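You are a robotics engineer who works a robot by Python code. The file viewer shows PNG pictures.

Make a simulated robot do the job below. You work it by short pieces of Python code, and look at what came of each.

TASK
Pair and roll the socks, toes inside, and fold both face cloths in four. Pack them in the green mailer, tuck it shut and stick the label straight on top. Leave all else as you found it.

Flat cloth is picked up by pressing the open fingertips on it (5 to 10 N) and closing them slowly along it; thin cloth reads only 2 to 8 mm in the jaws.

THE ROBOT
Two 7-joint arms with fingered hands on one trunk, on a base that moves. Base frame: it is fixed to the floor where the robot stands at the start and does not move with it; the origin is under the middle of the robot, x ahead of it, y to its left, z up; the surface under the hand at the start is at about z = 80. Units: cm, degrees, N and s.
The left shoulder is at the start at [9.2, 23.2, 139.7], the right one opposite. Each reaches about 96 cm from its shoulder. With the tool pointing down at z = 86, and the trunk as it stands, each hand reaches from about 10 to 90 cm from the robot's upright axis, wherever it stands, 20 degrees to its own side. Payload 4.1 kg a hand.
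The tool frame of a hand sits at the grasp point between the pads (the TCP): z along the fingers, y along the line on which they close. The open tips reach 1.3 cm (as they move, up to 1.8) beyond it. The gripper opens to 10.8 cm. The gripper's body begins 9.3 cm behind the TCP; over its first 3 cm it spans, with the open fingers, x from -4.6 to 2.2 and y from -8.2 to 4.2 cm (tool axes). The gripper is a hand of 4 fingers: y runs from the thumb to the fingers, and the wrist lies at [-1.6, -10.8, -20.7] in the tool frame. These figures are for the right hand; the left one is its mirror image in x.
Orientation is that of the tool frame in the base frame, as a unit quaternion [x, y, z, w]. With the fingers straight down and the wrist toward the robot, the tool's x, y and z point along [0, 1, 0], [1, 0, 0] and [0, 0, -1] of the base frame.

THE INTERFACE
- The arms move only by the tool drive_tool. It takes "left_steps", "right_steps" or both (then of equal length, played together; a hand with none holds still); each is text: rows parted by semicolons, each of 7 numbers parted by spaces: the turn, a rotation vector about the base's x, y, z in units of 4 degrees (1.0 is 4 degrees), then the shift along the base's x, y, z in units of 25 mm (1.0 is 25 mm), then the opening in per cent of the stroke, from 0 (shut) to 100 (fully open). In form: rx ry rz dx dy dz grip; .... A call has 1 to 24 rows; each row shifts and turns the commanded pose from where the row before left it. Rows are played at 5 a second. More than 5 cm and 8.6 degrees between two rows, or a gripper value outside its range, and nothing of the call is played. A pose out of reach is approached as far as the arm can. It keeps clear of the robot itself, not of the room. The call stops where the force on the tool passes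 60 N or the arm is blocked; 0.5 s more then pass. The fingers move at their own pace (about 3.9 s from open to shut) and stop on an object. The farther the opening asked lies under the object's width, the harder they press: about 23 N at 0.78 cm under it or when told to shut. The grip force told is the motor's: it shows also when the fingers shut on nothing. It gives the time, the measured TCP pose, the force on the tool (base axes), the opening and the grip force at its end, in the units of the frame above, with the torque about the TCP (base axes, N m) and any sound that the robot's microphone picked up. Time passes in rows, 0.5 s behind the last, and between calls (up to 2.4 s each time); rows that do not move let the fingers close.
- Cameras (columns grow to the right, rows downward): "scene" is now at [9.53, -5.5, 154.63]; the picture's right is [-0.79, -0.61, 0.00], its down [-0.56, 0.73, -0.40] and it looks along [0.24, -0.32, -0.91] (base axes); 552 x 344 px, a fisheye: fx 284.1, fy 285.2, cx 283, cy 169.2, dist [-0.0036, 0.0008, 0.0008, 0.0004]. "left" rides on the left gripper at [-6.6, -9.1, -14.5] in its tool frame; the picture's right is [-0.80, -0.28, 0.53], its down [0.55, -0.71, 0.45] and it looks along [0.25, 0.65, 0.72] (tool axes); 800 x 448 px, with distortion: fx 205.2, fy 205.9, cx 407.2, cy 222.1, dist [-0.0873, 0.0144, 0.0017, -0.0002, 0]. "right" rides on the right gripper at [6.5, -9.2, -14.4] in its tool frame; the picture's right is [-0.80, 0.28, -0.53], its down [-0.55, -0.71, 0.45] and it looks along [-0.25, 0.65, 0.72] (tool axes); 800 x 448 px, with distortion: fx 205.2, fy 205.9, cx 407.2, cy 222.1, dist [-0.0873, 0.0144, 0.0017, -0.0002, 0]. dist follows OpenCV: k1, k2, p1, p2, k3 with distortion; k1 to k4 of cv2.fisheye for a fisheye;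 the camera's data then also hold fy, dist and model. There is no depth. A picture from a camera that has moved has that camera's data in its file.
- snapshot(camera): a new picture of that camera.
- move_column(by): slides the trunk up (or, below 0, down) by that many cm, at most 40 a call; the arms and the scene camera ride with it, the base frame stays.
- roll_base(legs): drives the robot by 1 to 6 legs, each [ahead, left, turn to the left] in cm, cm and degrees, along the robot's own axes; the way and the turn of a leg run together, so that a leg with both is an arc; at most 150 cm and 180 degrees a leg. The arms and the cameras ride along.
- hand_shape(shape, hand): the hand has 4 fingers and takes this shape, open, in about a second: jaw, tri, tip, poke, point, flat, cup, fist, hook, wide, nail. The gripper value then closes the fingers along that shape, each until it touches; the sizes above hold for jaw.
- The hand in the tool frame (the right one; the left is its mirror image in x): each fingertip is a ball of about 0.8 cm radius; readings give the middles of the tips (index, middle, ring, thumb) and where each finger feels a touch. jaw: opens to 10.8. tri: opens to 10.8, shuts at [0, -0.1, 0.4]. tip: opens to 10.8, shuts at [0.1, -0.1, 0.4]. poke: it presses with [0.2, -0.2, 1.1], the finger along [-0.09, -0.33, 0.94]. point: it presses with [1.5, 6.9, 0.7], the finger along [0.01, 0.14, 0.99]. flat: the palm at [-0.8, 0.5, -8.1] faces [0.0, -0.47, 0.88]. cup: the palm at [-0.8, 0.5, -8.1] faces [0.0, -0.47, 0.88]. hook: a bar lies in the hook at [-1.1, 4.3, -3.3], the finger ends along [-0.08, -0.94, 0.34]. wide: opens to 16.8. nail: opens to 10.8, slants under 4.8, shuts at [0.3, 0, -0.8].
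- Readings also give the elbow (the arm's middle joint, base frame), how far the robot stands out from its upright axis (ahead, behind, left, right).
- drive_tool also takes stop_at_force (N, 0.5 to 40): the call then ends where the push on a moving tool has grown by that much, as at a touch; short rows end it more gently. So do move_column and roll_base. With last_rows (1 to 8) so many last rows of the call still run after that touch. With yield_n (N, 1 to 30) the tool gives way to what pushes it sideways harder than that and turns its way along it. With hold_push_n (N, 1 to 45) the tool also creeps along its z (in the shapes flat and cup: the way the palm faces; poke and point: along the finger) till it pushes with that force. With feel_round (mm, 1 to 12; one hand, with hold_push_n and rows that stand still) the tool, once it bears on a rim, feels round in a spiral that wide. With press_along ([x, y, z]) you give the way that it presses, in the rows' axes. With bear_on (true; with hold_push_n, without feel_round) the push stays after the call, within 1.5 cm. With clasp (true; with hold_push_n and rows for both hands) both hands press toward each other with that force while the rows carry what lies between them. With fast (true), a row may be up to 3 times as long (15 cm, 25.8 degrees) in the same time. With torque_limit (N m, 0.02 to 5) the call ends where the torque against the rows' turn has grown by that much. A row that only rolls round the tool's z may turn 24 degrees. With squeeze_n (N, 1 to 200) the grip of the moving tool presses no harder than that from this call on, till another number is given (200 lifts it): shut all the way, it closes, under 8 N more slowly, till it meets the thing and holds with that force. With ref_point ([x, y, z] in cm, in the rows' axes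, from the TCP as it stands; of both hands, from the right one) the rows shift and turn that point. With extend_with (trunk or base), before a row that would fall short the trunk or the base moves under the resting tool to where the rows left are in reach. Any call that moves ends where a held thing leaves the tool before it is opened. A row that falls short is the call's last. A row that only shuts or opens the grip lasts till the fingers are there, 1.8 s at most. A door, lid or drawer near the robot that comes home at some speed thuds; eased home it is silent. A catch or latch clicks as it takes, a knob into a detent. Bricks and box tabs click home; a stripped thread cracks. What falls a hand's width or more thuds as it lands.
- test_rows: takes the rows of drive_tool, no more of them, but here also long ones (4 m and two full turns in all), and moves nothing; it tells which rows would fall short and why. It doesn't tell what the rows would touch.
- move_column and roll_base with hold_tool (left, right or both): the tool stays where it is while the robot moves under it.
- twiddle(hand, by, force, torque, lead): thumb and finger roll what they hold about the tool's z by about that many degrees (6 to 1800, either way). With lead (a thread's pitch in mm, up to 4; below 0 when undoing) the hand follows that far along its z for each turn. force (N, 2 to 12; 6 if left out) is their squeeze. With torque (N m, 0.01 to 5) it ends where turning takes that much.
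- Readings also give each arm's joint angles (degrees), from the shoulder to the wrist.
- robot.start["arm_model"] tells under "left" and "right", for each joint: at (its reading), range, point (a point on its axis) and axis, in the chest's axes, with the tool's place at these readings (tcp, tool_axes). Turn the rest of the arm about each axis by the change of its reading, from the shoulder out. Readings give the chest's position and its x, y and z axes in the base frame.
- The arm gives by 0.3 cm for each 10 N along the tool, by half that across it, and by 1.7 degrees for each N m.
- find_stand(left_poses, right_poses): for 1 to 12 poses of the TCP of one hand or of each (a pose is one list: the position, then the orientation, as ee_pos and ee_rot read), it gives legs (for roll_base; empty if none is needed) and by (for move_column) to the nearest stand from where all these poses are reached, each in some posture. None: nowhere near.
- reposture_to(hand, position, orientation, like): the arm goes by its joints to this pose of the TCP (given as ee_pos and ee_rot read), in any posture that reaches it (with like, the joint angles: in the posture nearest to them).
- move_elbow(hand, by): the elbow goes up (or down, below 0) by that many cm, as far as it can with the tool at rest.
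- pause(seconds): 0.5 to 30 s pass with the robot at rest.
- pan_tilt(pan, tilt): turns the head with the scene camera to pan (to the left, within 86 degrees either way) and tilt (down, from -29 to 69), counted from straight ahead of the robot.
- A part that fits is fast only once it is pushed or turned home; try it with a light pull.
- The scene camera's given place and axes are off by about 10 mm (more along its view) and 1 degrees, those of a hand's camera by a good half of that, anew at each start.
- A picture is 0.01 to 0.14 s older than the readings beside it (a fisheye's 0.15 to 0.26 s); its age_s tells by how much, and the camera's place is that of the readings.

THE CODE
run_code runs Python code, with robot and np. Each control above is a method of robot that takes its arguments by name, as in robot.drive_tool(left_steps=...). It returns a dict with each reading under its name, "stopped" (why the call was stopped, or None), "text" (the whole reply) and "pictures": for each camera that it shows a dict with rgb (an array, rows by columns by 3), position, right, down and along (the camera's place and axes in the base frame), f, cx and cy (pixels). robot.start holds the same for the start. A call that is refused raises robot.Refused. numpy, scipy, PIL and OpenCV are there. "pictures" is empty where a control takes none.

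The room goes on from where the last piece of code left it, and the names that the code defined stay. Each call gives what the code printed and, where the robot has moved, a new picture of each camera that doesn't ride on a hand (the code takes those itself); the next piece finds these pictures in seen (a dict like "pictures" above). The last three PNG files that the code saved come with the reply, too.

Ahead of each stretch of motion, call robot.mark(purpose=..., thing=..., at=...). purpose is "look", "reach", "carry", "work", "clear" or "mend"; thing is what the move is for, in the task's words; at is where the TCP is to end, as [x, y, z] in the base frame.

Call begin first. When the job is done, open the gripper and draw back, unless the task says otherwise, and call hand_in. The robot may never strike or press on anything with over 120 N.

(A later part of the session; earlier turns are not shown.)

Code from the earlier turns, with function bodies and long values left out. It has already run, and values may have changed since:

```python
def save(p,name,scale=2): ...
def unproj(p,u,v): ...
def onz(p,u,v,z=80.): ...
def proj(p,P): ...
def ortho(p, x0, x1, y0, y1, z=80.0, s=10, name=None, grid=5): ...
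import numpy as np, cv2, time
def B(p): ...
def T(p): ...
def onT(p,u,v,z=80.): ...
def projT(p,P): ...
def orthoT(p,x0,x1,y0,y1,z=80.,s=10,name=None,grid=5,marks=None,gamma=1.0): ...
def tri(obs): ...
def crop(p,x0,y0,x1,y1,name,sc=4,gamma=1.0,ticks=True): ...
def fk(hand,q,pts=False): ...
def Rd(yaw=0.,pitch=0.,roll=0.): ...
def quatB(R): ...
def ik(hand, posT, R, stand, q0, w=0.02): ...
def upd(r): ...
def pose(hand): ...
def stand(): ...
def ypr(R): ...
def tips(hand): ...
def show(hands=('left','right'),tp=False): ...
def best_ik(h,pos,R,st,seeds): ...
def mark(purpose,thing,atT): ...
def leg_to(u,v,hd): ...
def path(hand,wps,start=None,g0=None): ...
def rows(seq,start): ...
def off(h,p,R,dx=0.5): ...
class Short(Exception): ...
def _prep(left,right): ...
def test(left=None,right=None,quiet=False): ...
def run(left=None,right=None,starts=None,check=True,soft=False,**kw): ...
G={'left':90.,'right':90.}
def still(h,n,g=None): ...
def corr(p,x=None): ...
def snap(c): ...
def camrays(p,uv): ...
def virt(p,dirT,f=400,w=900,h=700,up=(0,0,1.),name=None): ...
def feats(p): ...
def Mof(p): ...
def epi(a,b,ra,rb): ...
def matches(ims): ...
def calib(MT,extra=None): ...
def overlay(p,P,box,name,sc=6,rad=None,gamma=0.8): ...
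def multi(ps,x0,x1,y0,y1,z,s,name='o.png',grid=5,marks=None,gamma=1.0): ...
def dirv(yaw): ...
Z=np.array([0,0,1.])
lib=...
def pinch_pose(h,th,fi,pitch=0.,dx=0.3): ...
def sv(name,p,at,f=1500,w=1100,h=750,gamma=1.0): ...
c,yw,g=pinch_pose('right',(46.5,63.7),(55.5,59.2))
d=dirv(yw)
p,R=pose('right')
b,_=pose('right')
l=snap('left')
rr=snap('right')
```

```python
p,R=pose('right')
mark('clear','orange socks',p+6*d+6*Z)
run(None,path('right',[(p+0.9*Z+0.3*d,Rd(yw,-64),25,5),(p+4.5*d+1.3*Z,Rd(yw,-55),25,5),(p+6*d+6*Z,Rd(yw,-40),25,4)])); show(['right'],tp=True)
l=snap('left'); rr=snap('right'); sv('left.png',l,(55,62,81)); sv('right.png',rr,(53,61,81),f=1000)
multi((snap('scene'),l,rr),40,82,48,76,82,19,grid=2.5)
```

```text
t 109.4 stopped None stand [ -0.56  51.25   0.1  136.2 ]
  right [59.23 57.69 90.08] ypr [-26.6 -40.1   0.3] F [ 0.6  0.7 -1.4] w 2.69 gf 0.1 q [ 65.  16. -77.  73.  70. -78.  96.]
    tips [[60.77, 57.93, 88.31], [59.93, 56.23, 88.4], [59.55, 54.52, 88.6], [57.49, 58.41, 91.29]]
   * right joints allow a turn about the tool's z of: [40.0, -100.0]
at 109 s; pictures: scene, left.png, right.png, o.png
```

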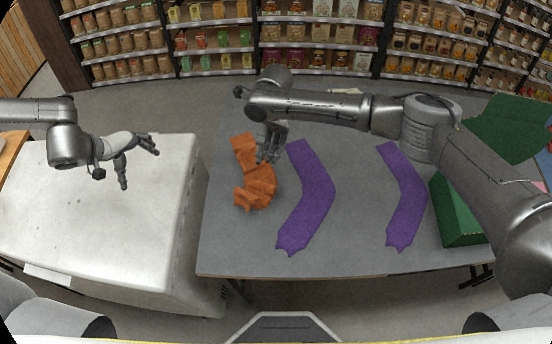

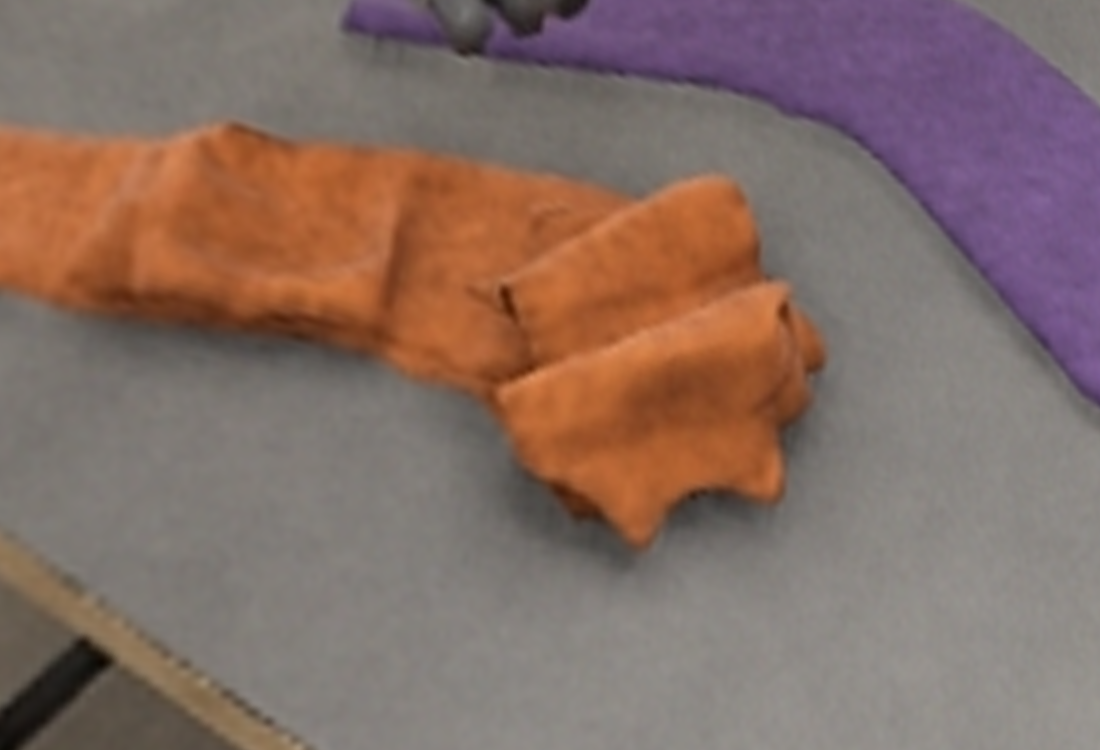

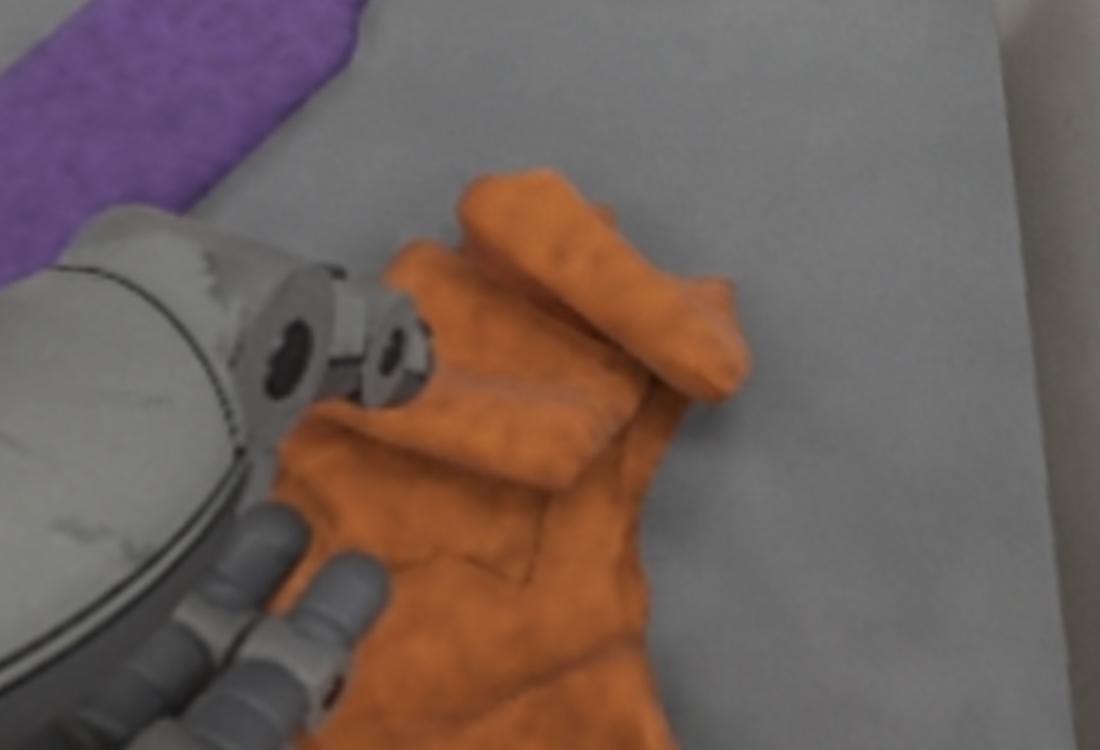

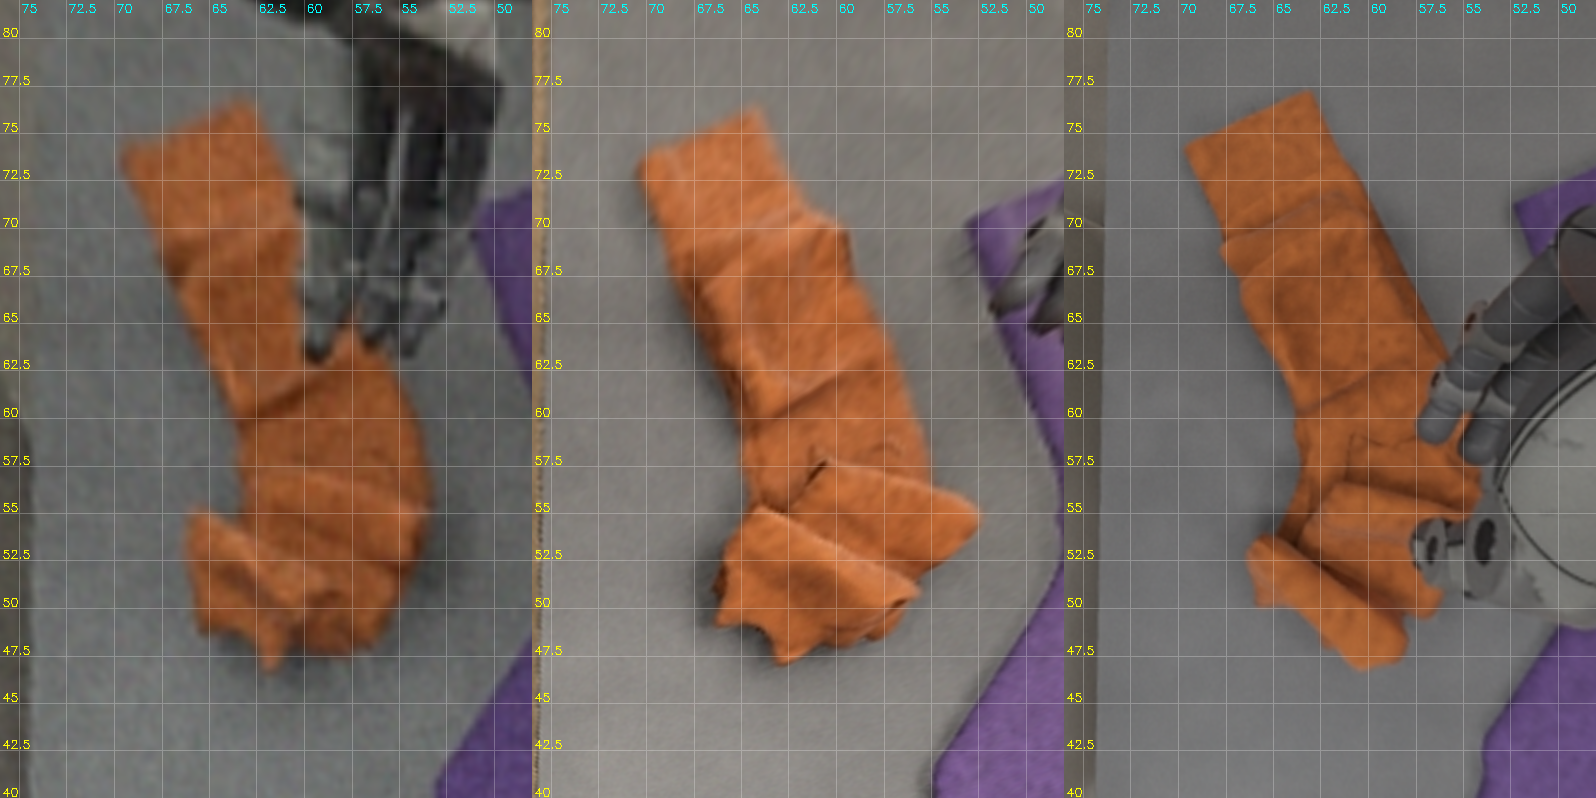

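```python
mark('clear','orange socks',[62,38,85])
run(None,path('right',[([61,48,92],Rd(0,-12),25,6),([62,38,85],Rd(35,22),25,8)]))
r=upd(robot.hand_shape(shape='flat',hand='left')); G['left']=100.
show(tp=True); print(r['left_fingertips'])
l=snap('left'); rr=snap('right'); p=snap('scene'); save(l,'left.png'); sv('right.png',rr,(56,62,82),f=1100); crop(p,40,100,200,220,'a.png',sc=6)
```

```text
t 114.3 stopped None stand [ -0.64  51.09   0.1  136.21]
  left [49.94 87.96 98.96] ypr [-24.8   0.    0.1] F [-1.6 -0.3  0.5] w 0.0 gf 0.0 q [  90.   84. -126.  111. -135.   12. -123.]
    tips [[58.79, 82.56, 101.41], [60.52, 84.19, 100.86], [60.54, 86.98, 101.05], [53.74, 84.72, 101.43]]
  right [62.06 38.04 85.02] ypr [35.2 21.8 -0.2] F [-0.4 -0.8 -1.4] w 2.69 gf 0.1 q [ 32.  45. -72.  86. -29. -15.  89.]
    tips [[63.32, 40.02, 85.3], [64.34, 38.43, 85.36], [65.33, 37.05, 85.85], [60.55, 36.81, 83.94]]
[[-1.18, 10.31, -2.44], [1.03, 11.19, -1.89], [3.57, 10.04, -2.08], [-1.34, 4.81, -2.47]]
at 114 s; pictures: scene, left.png, right.png, a.png
```

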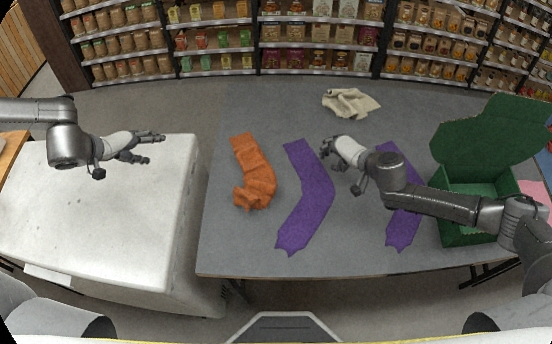

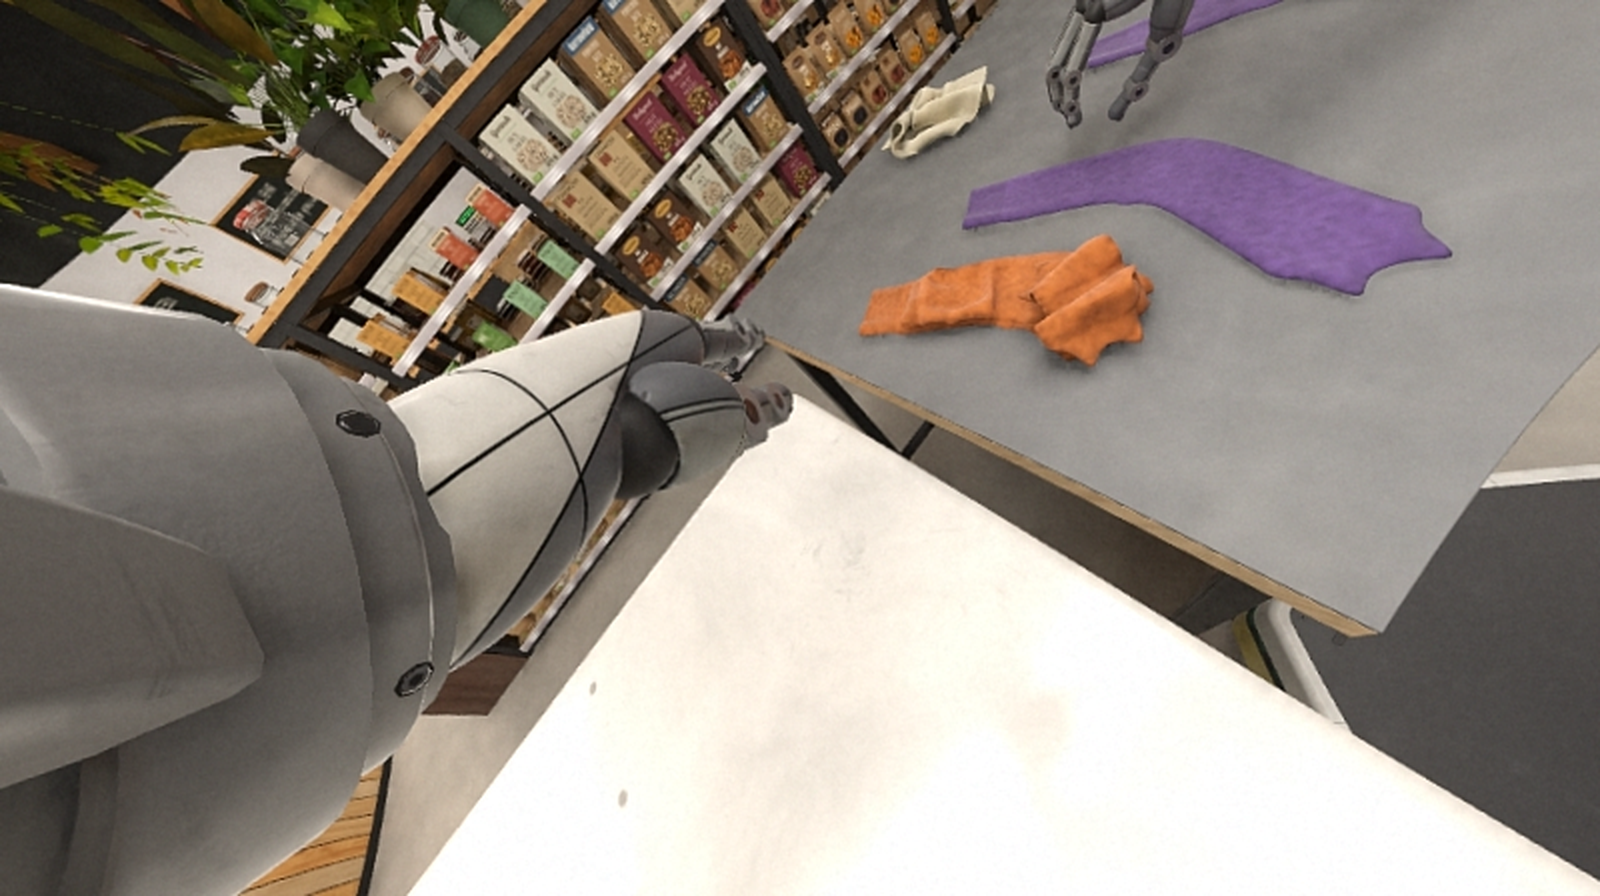

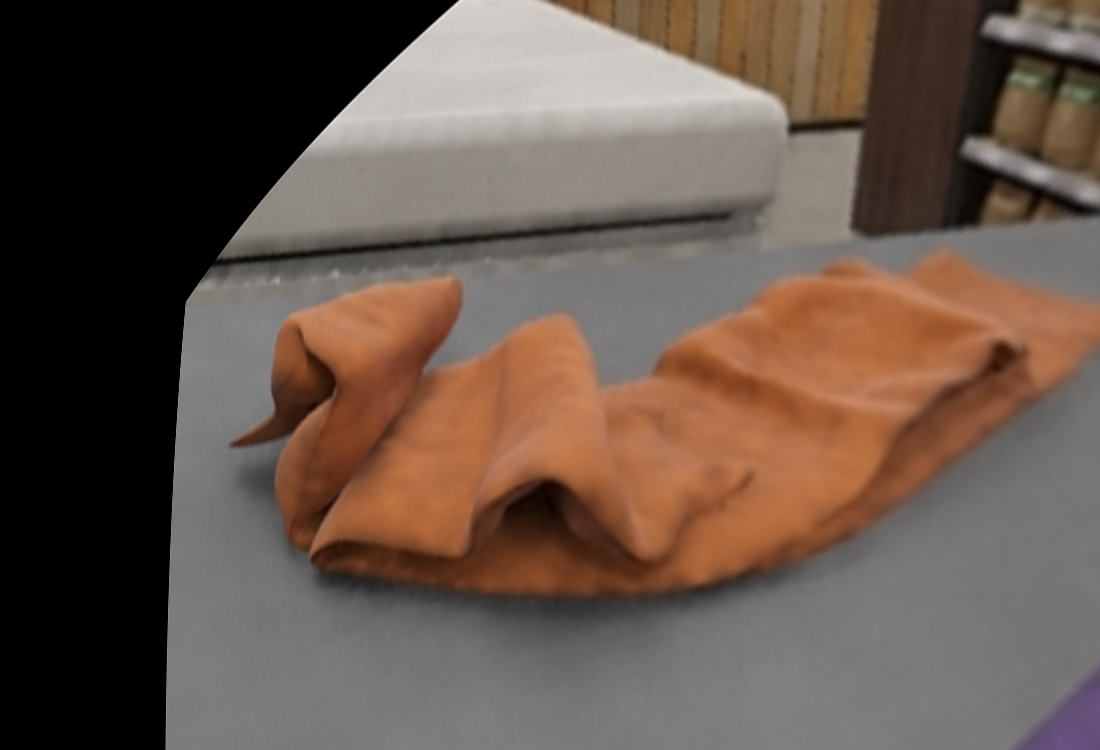

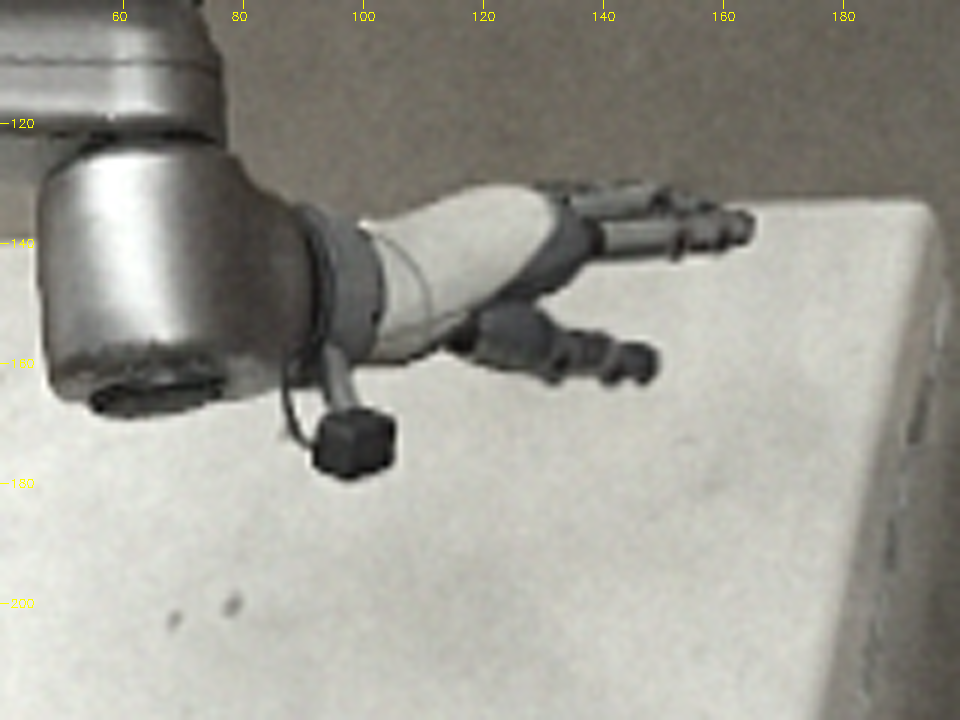

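```python
lib=r'''
def tp(h,th,fi,dx=0.4):
    """TCP pose and grip from 3D centres of thumb tip and finger tips (T frame)"""
    th=np.array(th,float); fi=np.array(fi,float); v=fi-th; s=np.linalg.norm(v)
    yw=np.degrees(np.arctan2(v[1],v[0])); pt=np.degrees(np.arcsin(v[2]/s)); R=Rd(yw,pt)
    return off(h,(th+fi)/2,R,dx)-0.37*R[:,2],R,float(np.clip((s-1.45)/0.108,0,100))
'''
open('lib8.py','w').write(lib); exec(lib)
p0,R0,g0=tp('right',(46,62.7,81.2),(57,58.4,82.0))
p1,R1,g1=tp('right',(47.6,62.0,81.15),(53.8,59.7,82.0))
p2,R2,g2=tp('right',(48.5,61.7,81.2),(51.5,60.6,82.1))
print(p0,ypr(R0),g0,p2,ypr(R2),g2)
sr=path('right',[([57,48,92],Rd(10,12),65,6),(p0+8*Z,R0,g0,7),(p0,R0,g0,6)])
mark('reach','orange socks',p0)
run(None,sr); show(['right'],tp=True)
l=snap('left'); rr=snap('right'); sv('a.png',l,(53,61,81))
mark('work','orange socks',p2)
run(None,path('right',[(p1,R1,g1,9),(p2,R2,g2,8),(None,None,None,1)])); show(['right'],tp=True)
l=snap('left'); rr=snap('right'); sv('left.png',l,(53,61,81)); sv('right.png',rr,(51,61,82),f=1000)
```

```text
[51.62 60.93 81.97] [-21.35   3.88   0.  ] 96.1819610571233 [50.04 61.56 82.01] [-20.14  15.73   0.  ] 17.311467912403376
t 118.6 stopped None stand [ -0.66  51.3    0.1  136.31]
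  right [51.59 60.95 81.95] ypr [-21.4   3.9   0. ] F [ 0.1  0.4 -1.2] w 10.42 gf 0.1 q [ 39.   2. -83.  78.  -0. -94. 110.]
    tips [[57.13, 59.7, 81.71], [56.8, 57.93, 81.95], [56.12, 56.16, 82.23], [45.72, 62.49, 81.43]]
   * right joints allow a turn about the tool's z of: [30.0, -190.0]
t 123.4 stopped None stand [ -0.68  51.3    0.1  136.3 ]
  right [50.   61.44 81.98] ypr [-20.3  16.1   0. ] F [-1.1  0.3 -1.4] w 1.86 gf 0.0 q [ 38.  -0. -90.  75. -11. -98. 116.]
    tips [[51.89, 61.55, 82.1], [51.28, 59.91, 82.11], [50.64, 58.26, 82.41], [48.35, 61.91, 81.2]]
   * right joints allow a turn about the tool's z of: [20.0, -210.0]
at 124 s; pictures: scene, a.png, left.png, right.png
```

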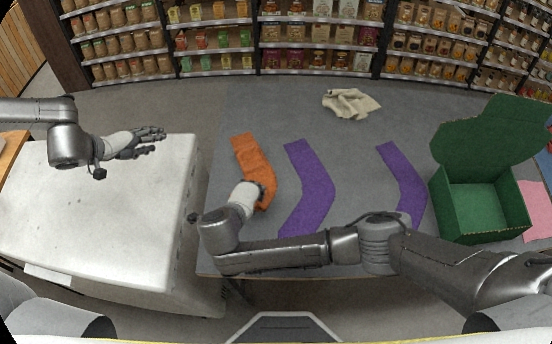

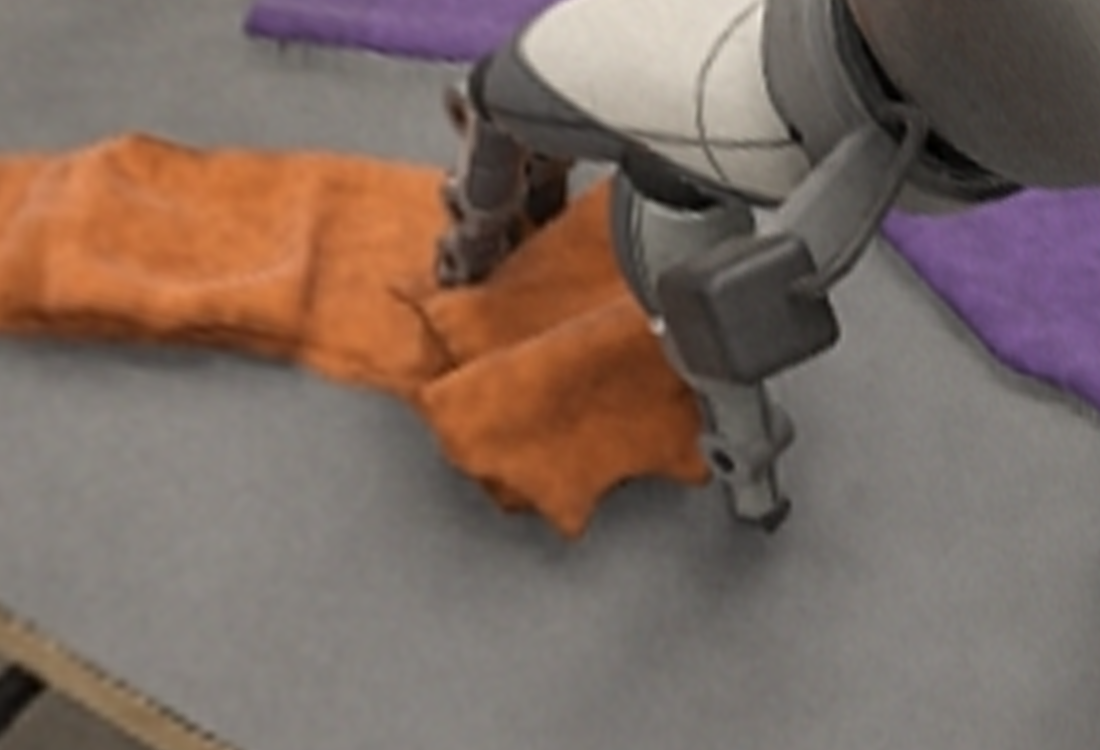

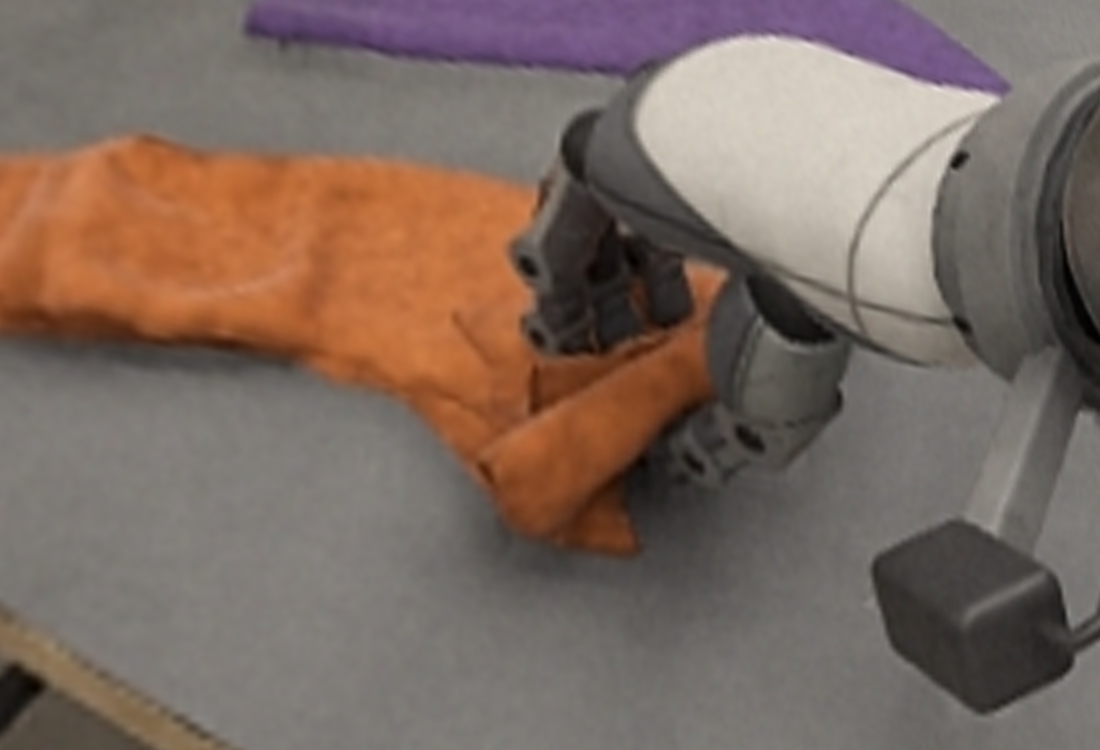

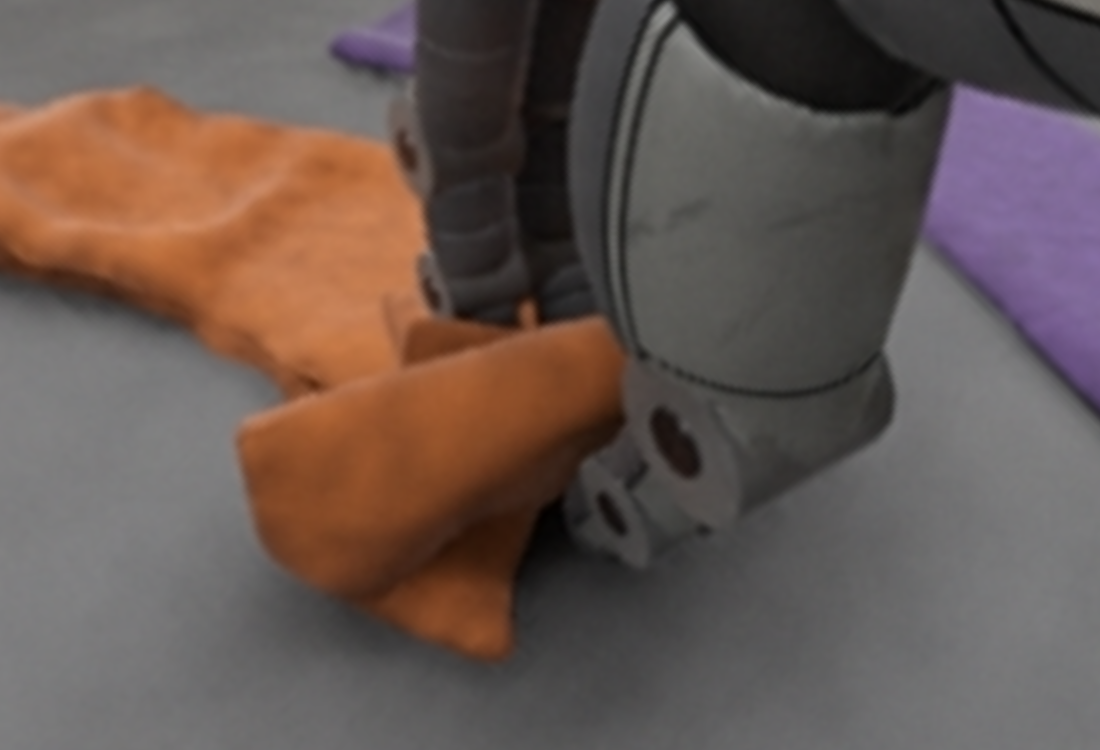

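```python
b,_=pose('right'); d=dirv(-12)
mark('work','orange socks',b+6*d+2.3*Z)
run(None,path('right',[(None,None,0,5),(b+0.5*d+1.6*Z,Rd(-19,0),0,3),(b+2.5*d+3.3*Z,Rd(-14,-32),0,5),(b+5.0*d+3.2*Z,Rd(-8,-55),0,4),(b+6.0*d+2.2*Z,Rd(-4,-66),0,3)])); show(['right'],tp=True)
l=snap('left'); rr=snap('right'); sv('left.png',l,(55,61,81)); sv('right.png',rr,(55,60,83),f=1000)
```

```text
TEST(20 of 20 rows): right hand would fall short: row 18, 19, 20 (row 18: the arm is stretched; short by 0.3 cm and 2.0 degrees; the last pose is in reach with the trunk moved by -15.0 cm; with extend_with the robot looks for a place from which the rows are in reach)
Traceback (most recent call last):
  File "code39", line 4, in <module>
    run(None,path('right',[(None,None,0,5),(b+0.5*d+1.6*Z,Rd(-19,0),0,3),(b+2.5*d+3.3*Z,Rd(-14,-32),0,5),(b+5.0*d+3.2*Z,Rd(-8,-55),0,4),(b+6.0*d+2.2*Z,Rd(-4,-66),0,3)])); show(['right'],tp=True)
    ~~~^^^^^^^^^^^^^^^^^^^^^^^^^^^^^^^^^^^^^^^^^^^^^^^^^^^^^^^^^^^^^^^^^^^^^^^^^^^^^^^^^^^^^^^^^^^^^^^^^^^^^^^^^^^^^^^^^^^^^^^^^^^^^^^^^^^^^^^^^^^^^^^^^^^^^^^^^^^^^^^^^^
Short: test says short; nothing moved
at 124 s; pictures: scene
```

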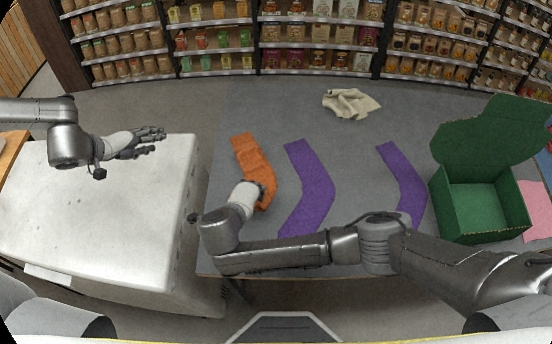

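```python
r=upd(robot.move_column(by=-10,hold_tool='both')); show()
b,_=pose('right'); d=dirv(-10); b2=b+np.array([-6,0.3,0])
mark('work','orange socks',b2+6*d+2.3*Z)
run(None,path('right',[(None,None,0,5),(b2+0.6*Z,Rd(-17,10),0,6),(b2+0.5*d+1.8*Z,Rd(-15,-5),0,3),(b2+2.5*d+3.3*Z,Rd(-11,-32),0,5),(b2+5.0*d+3.2*Z,Rd(-6,-55),0,4),(b2+6.0*d+2.2*Z,Rd(-3,-66),0,3)])); show(['right'],tp=True)
l=snap('left'); rr=snap('right'); sv('left.png',l,(51,61,81)); sv('right.png',rr,(50,60,83),f=1000)
```

```text
t 125.1 stopped None stand [ -0.69  51.29   0.1  130.82]
  left [49.92 88.04 98.97] ypr [-24.8   0.    0.1] F [ 0.1  0.6 -0.3] w 0.0 gf 0.0 q [ 110.   83. -144.  113. -124.    8. -129.]
  right [49.99 61.49 82.04] ypr [-20.3  16.1   0. ] F [-0.3  0.3 -2.1] w 1.86 gf 0.1 q [  40.    2.  -88.   85.  -10. -105.  112.]
   * left hand out of reach, approached as far as the arm can: row 1
t 134.6 stopped None stand [ -0.59  51.28   0.1  130.87]
  right [49.92 60.79 84.24] ypr [ -3.1 -66.2  -0. ] F [ 0.4  0.2 -2.7] w 0.0 gf 23.1 q [ 60.   0. -62.  50.  79. -96.  60.]
    tips [[49.61, 61.72, 84.02], [49.52, 59.78, 83.74], [49.72, 58.0, 84.14], [48.76, 60.81, 85.49]]
   * right joints allow a turn about the tool's z of: [20.0, -60.0]
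at 136 s; pictures: scene, left.png, right.png
```

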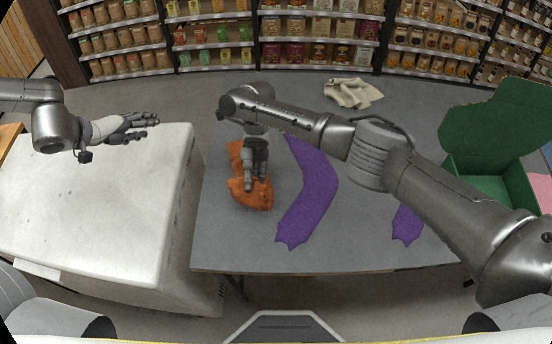

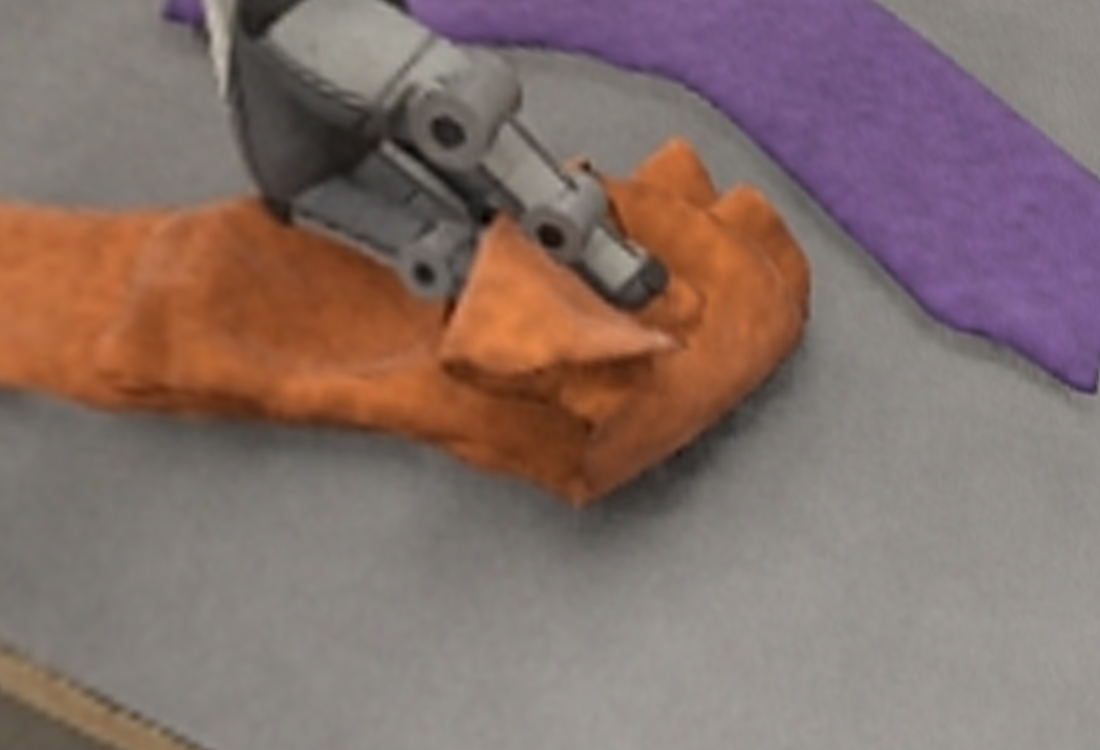

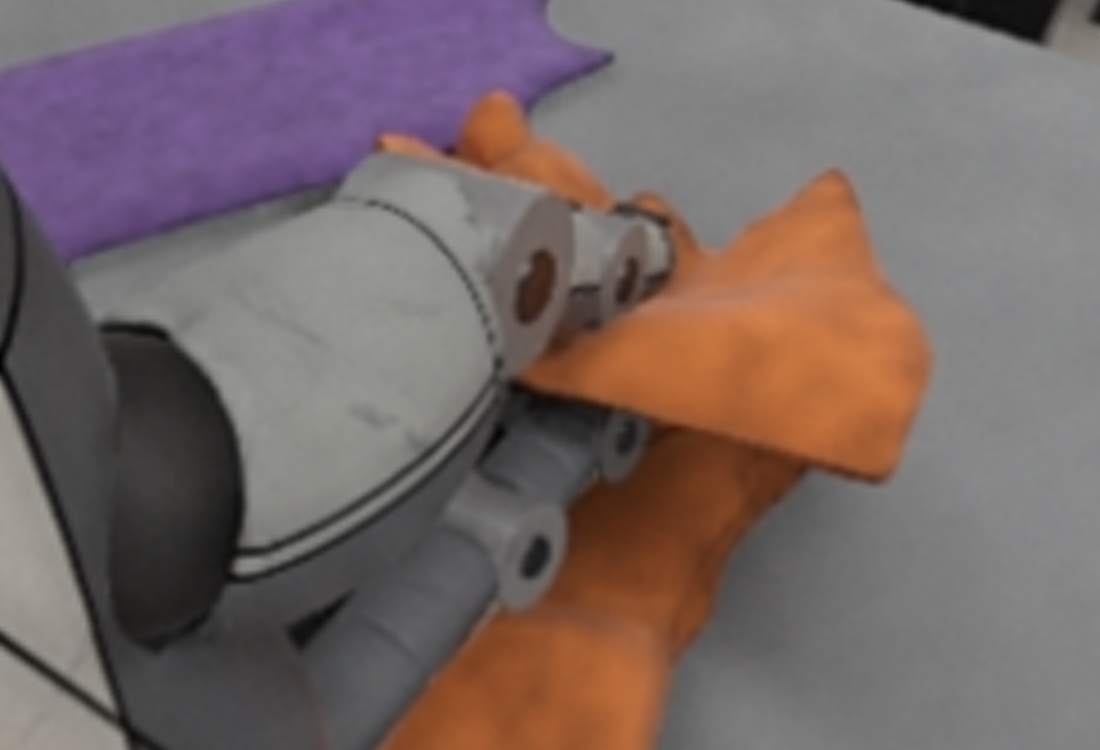

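```python
p,R=pose('right'); d=dirv(-3)
mark('clear','orange socks',p+6*d+7*Z)
run(None,path('right',[(p+0.6*Z+0.3*d,Rd(-3,-64),24,6),(p+4.5*d+0.9*Z,Rd(-3,-55),28,5),(p+5.5*d+7*Z,Rd(0,-30),35,5)])); show(['right'],tp=True)
l=snap('left'); rr=snap('right'); sv('left.png',l,(52,61,81)); sv('right.png',rr,(50,61,81),f=1100)
multi((snap('scene'),l,rr),38,78,48,76,82,19,grid=2.5)
```

```text
t 142.0 stopped None stand [ -0.59  51.25   0.1  130.91]
  right [55.29 60.47 91.27] ypr [ -0.1 -30.2  -0.1] F [ 0.3  1.5 -2. ] w 3.73 gf 0.1 q [ 62.  14. -68.  88.  55. -92.  81.]
    tips [[57.32, 61.42, 89.62], [57.28, 59.5, 89.45], [57.68, 57.66, 89.9], [52.82, 60.34, 92.35]]
   * right joints allow a turn about the tool's z of: [70.0, -110.0]
at 142 s; pictures: scene, left.png, right.png, o.png
```

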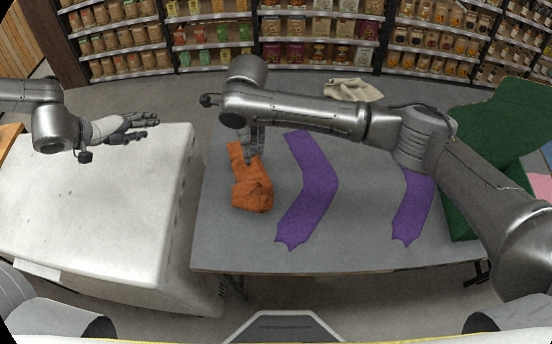

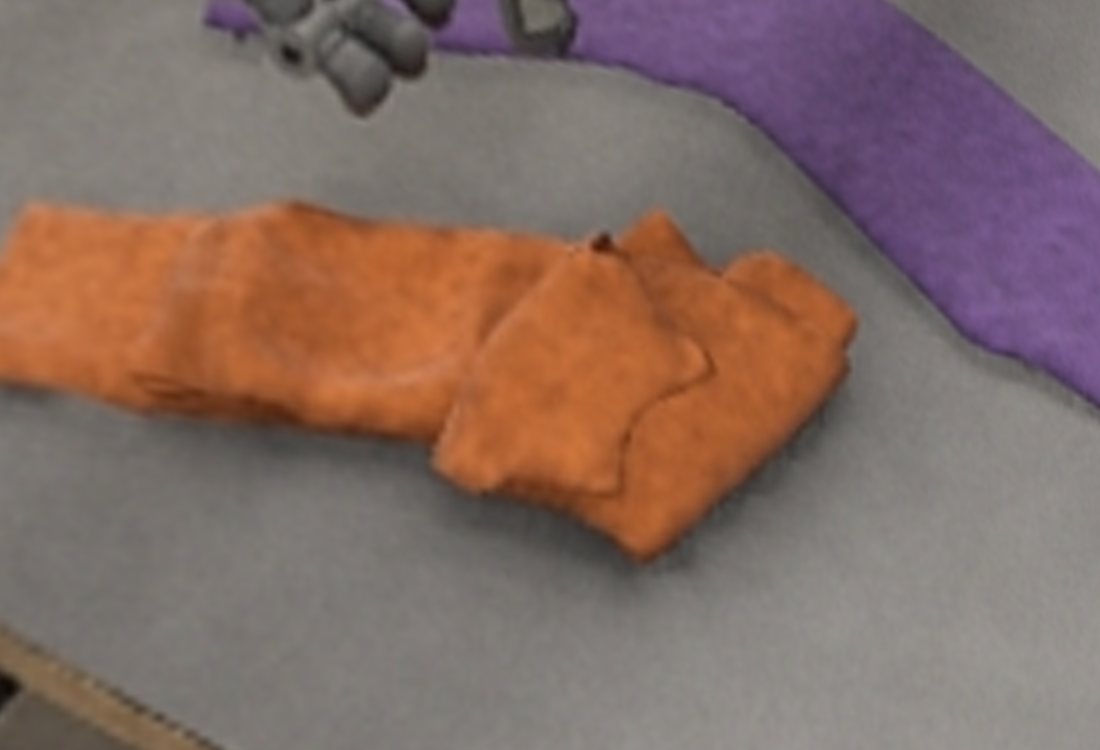

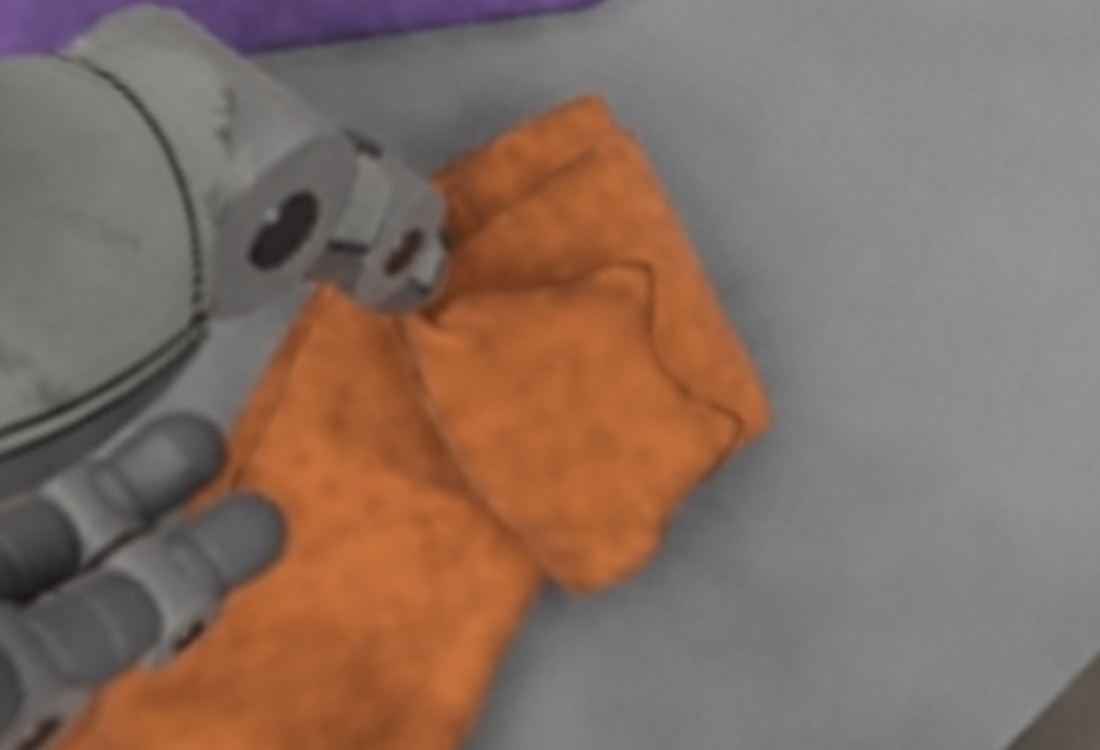

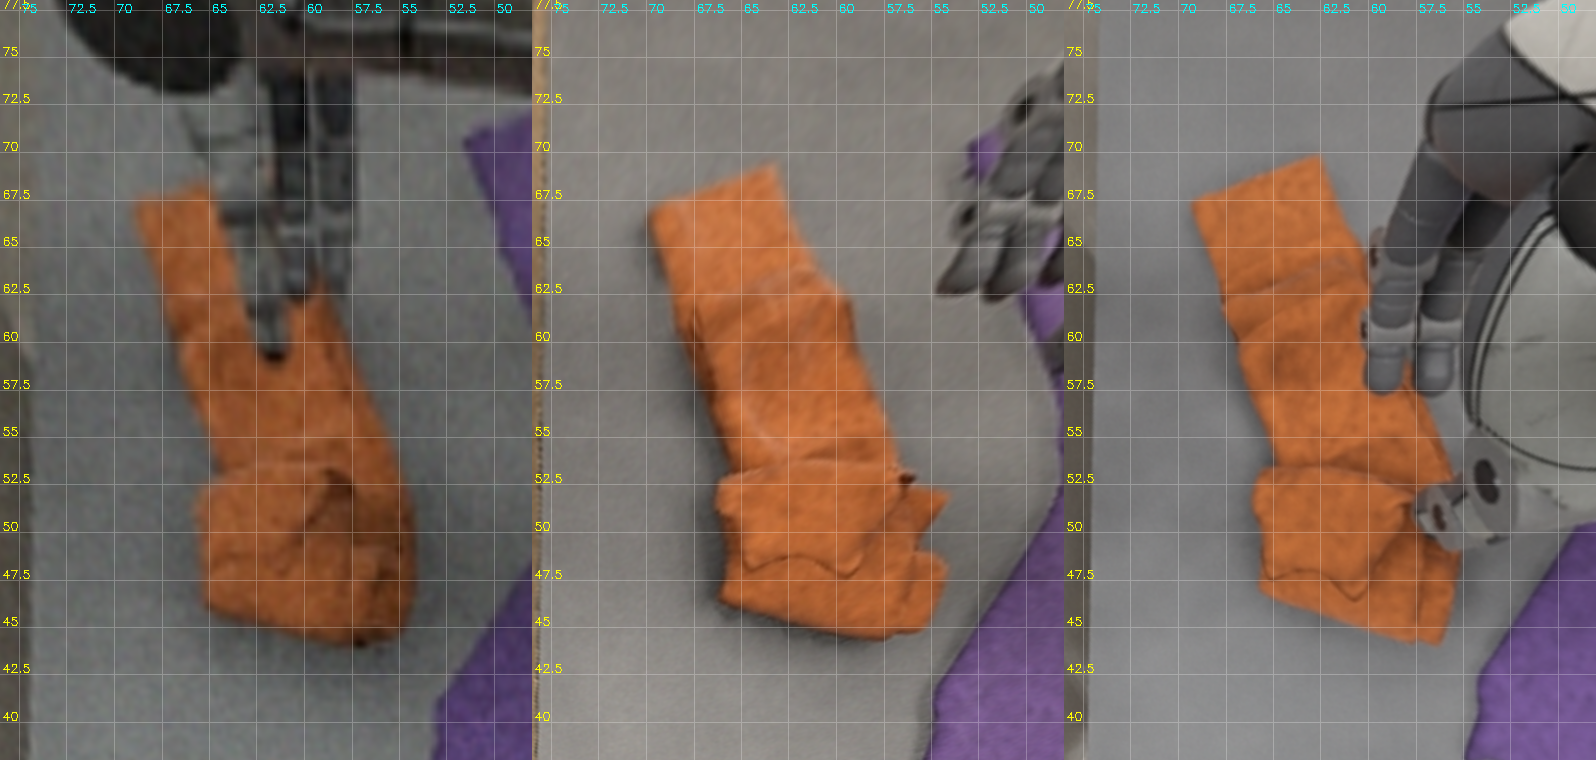

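```python
lib=r'''
def vpix(p,at,x,y,f=1500,w=1100,h=750):
    a=B(np.array(at,float)-T(p['position'])); a/=np.linalg.norm(a); r=np.cross(a,[0,0,1.]); r/=np.linalg.norm(r); d=np.cross(a,r)
    uv=proj(p,p['position']+50*(a+r*(x-w/2)/f+d*(y-h/2)/f))[0]; return (p,uv[0],uv[1])
'''
open('lib9.py','w').write(lib); exec(lib)
La=lambda x,y: vpix(l,(52,61,81),x,y); Ra=lambda x,y: vpix(rr,(50,61,81),x,y,f=1100)
for n,a_,b_ in [('horn R',(708,368),(648,262)),('horn L',(615,490),(742,425)),('notch',(645,412),(668,375)),('apex L',(435,460),(580,595)),('apex R',(590,252),(405,320)),('fold L',(645,555),(772,420)),('fold R',(857,320),(598,97)),('cuff R',(28,206),None)]:
    if b_: print(n,tri([La(*a_),Ra(*b_)]))
```

```text
horn R (array([47.09, 61.19, 84.16]), [0.06, 0.06])
horn L (array([47.81, 65.3 , 83.07]), [0.06, 0.06])
notch (array([48.24, 63.19, 83.6 ]), [0.26, 0.26])
apex L (array([53.15, 65.58, 81.36]), [0.08, 0.08])
apex R (array([52.14, 58.27, 83.59]), [0.04, 0.04])
fold L (array([46.69, 65.64, 81.41]), [0.05, 0.05])
fold R (array([44.56, 56.79, 83.18]), [0.04, 0.04])
at 142 s; pictures: none, as the robot has not moved
```

```python
p0,R0,g0=tp('right',(43.2,61.2,81.2),(54.6,60.5,82.0))
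p1,R1,g1=tp('right',(45.3,61.0,81.15),(52.0,60.6,82.0))
p2,R2,g2=tp('right',(46.2,60.9,81.15),(49.8,60.7,81.95))
print(p0,ypr(R0),g0,p2,ypr(R2),g2)
mark('reach','orange socks',p0)
run(None,path('right',[(p0+7*Z,R0,g0,12),(p0,R0,g0,5)]))
mark('work','orange socks',p2)
run(None,path('right',[(p1,R1,g1,9),(p2,R2,g2,6),(None,None,None,1)])); show(['right'],tp=True)
l=snap('left'); rr=snap('right'); sv('left.png',l,(51,61,81)); sv('right.png',rr,(49,61,82),f=1000)
```

```text
[48.9  61.25 81.97] [-3.51  4.01  0.  ] 92.58753829129544 [47.94 61.2  81.91] [-3.18 12.51  0.  ] 20.770713541887694
t 149.5 stopped None stand [ -0.68  51.25   0.1  130.84]
  right [48.02 61.22 81.98] ypr [-3.3 12.7 -0.1] F [0.2 0.4 0.3] w 1.9 gf 6.9 q [ 50.  10. -99.  98.  -1. -96. 114.]
    tips [[49.49, 61.95, 81.92], [49.72, 60.11, 82.03], [49.31, 58.42, 82.2], [47.1, 61.37, 81.63]]
   * right joints allow a turn about the tool's z of: [40.0, -200.0]
at 150 s; pictures: scene, left.png, right.png
```

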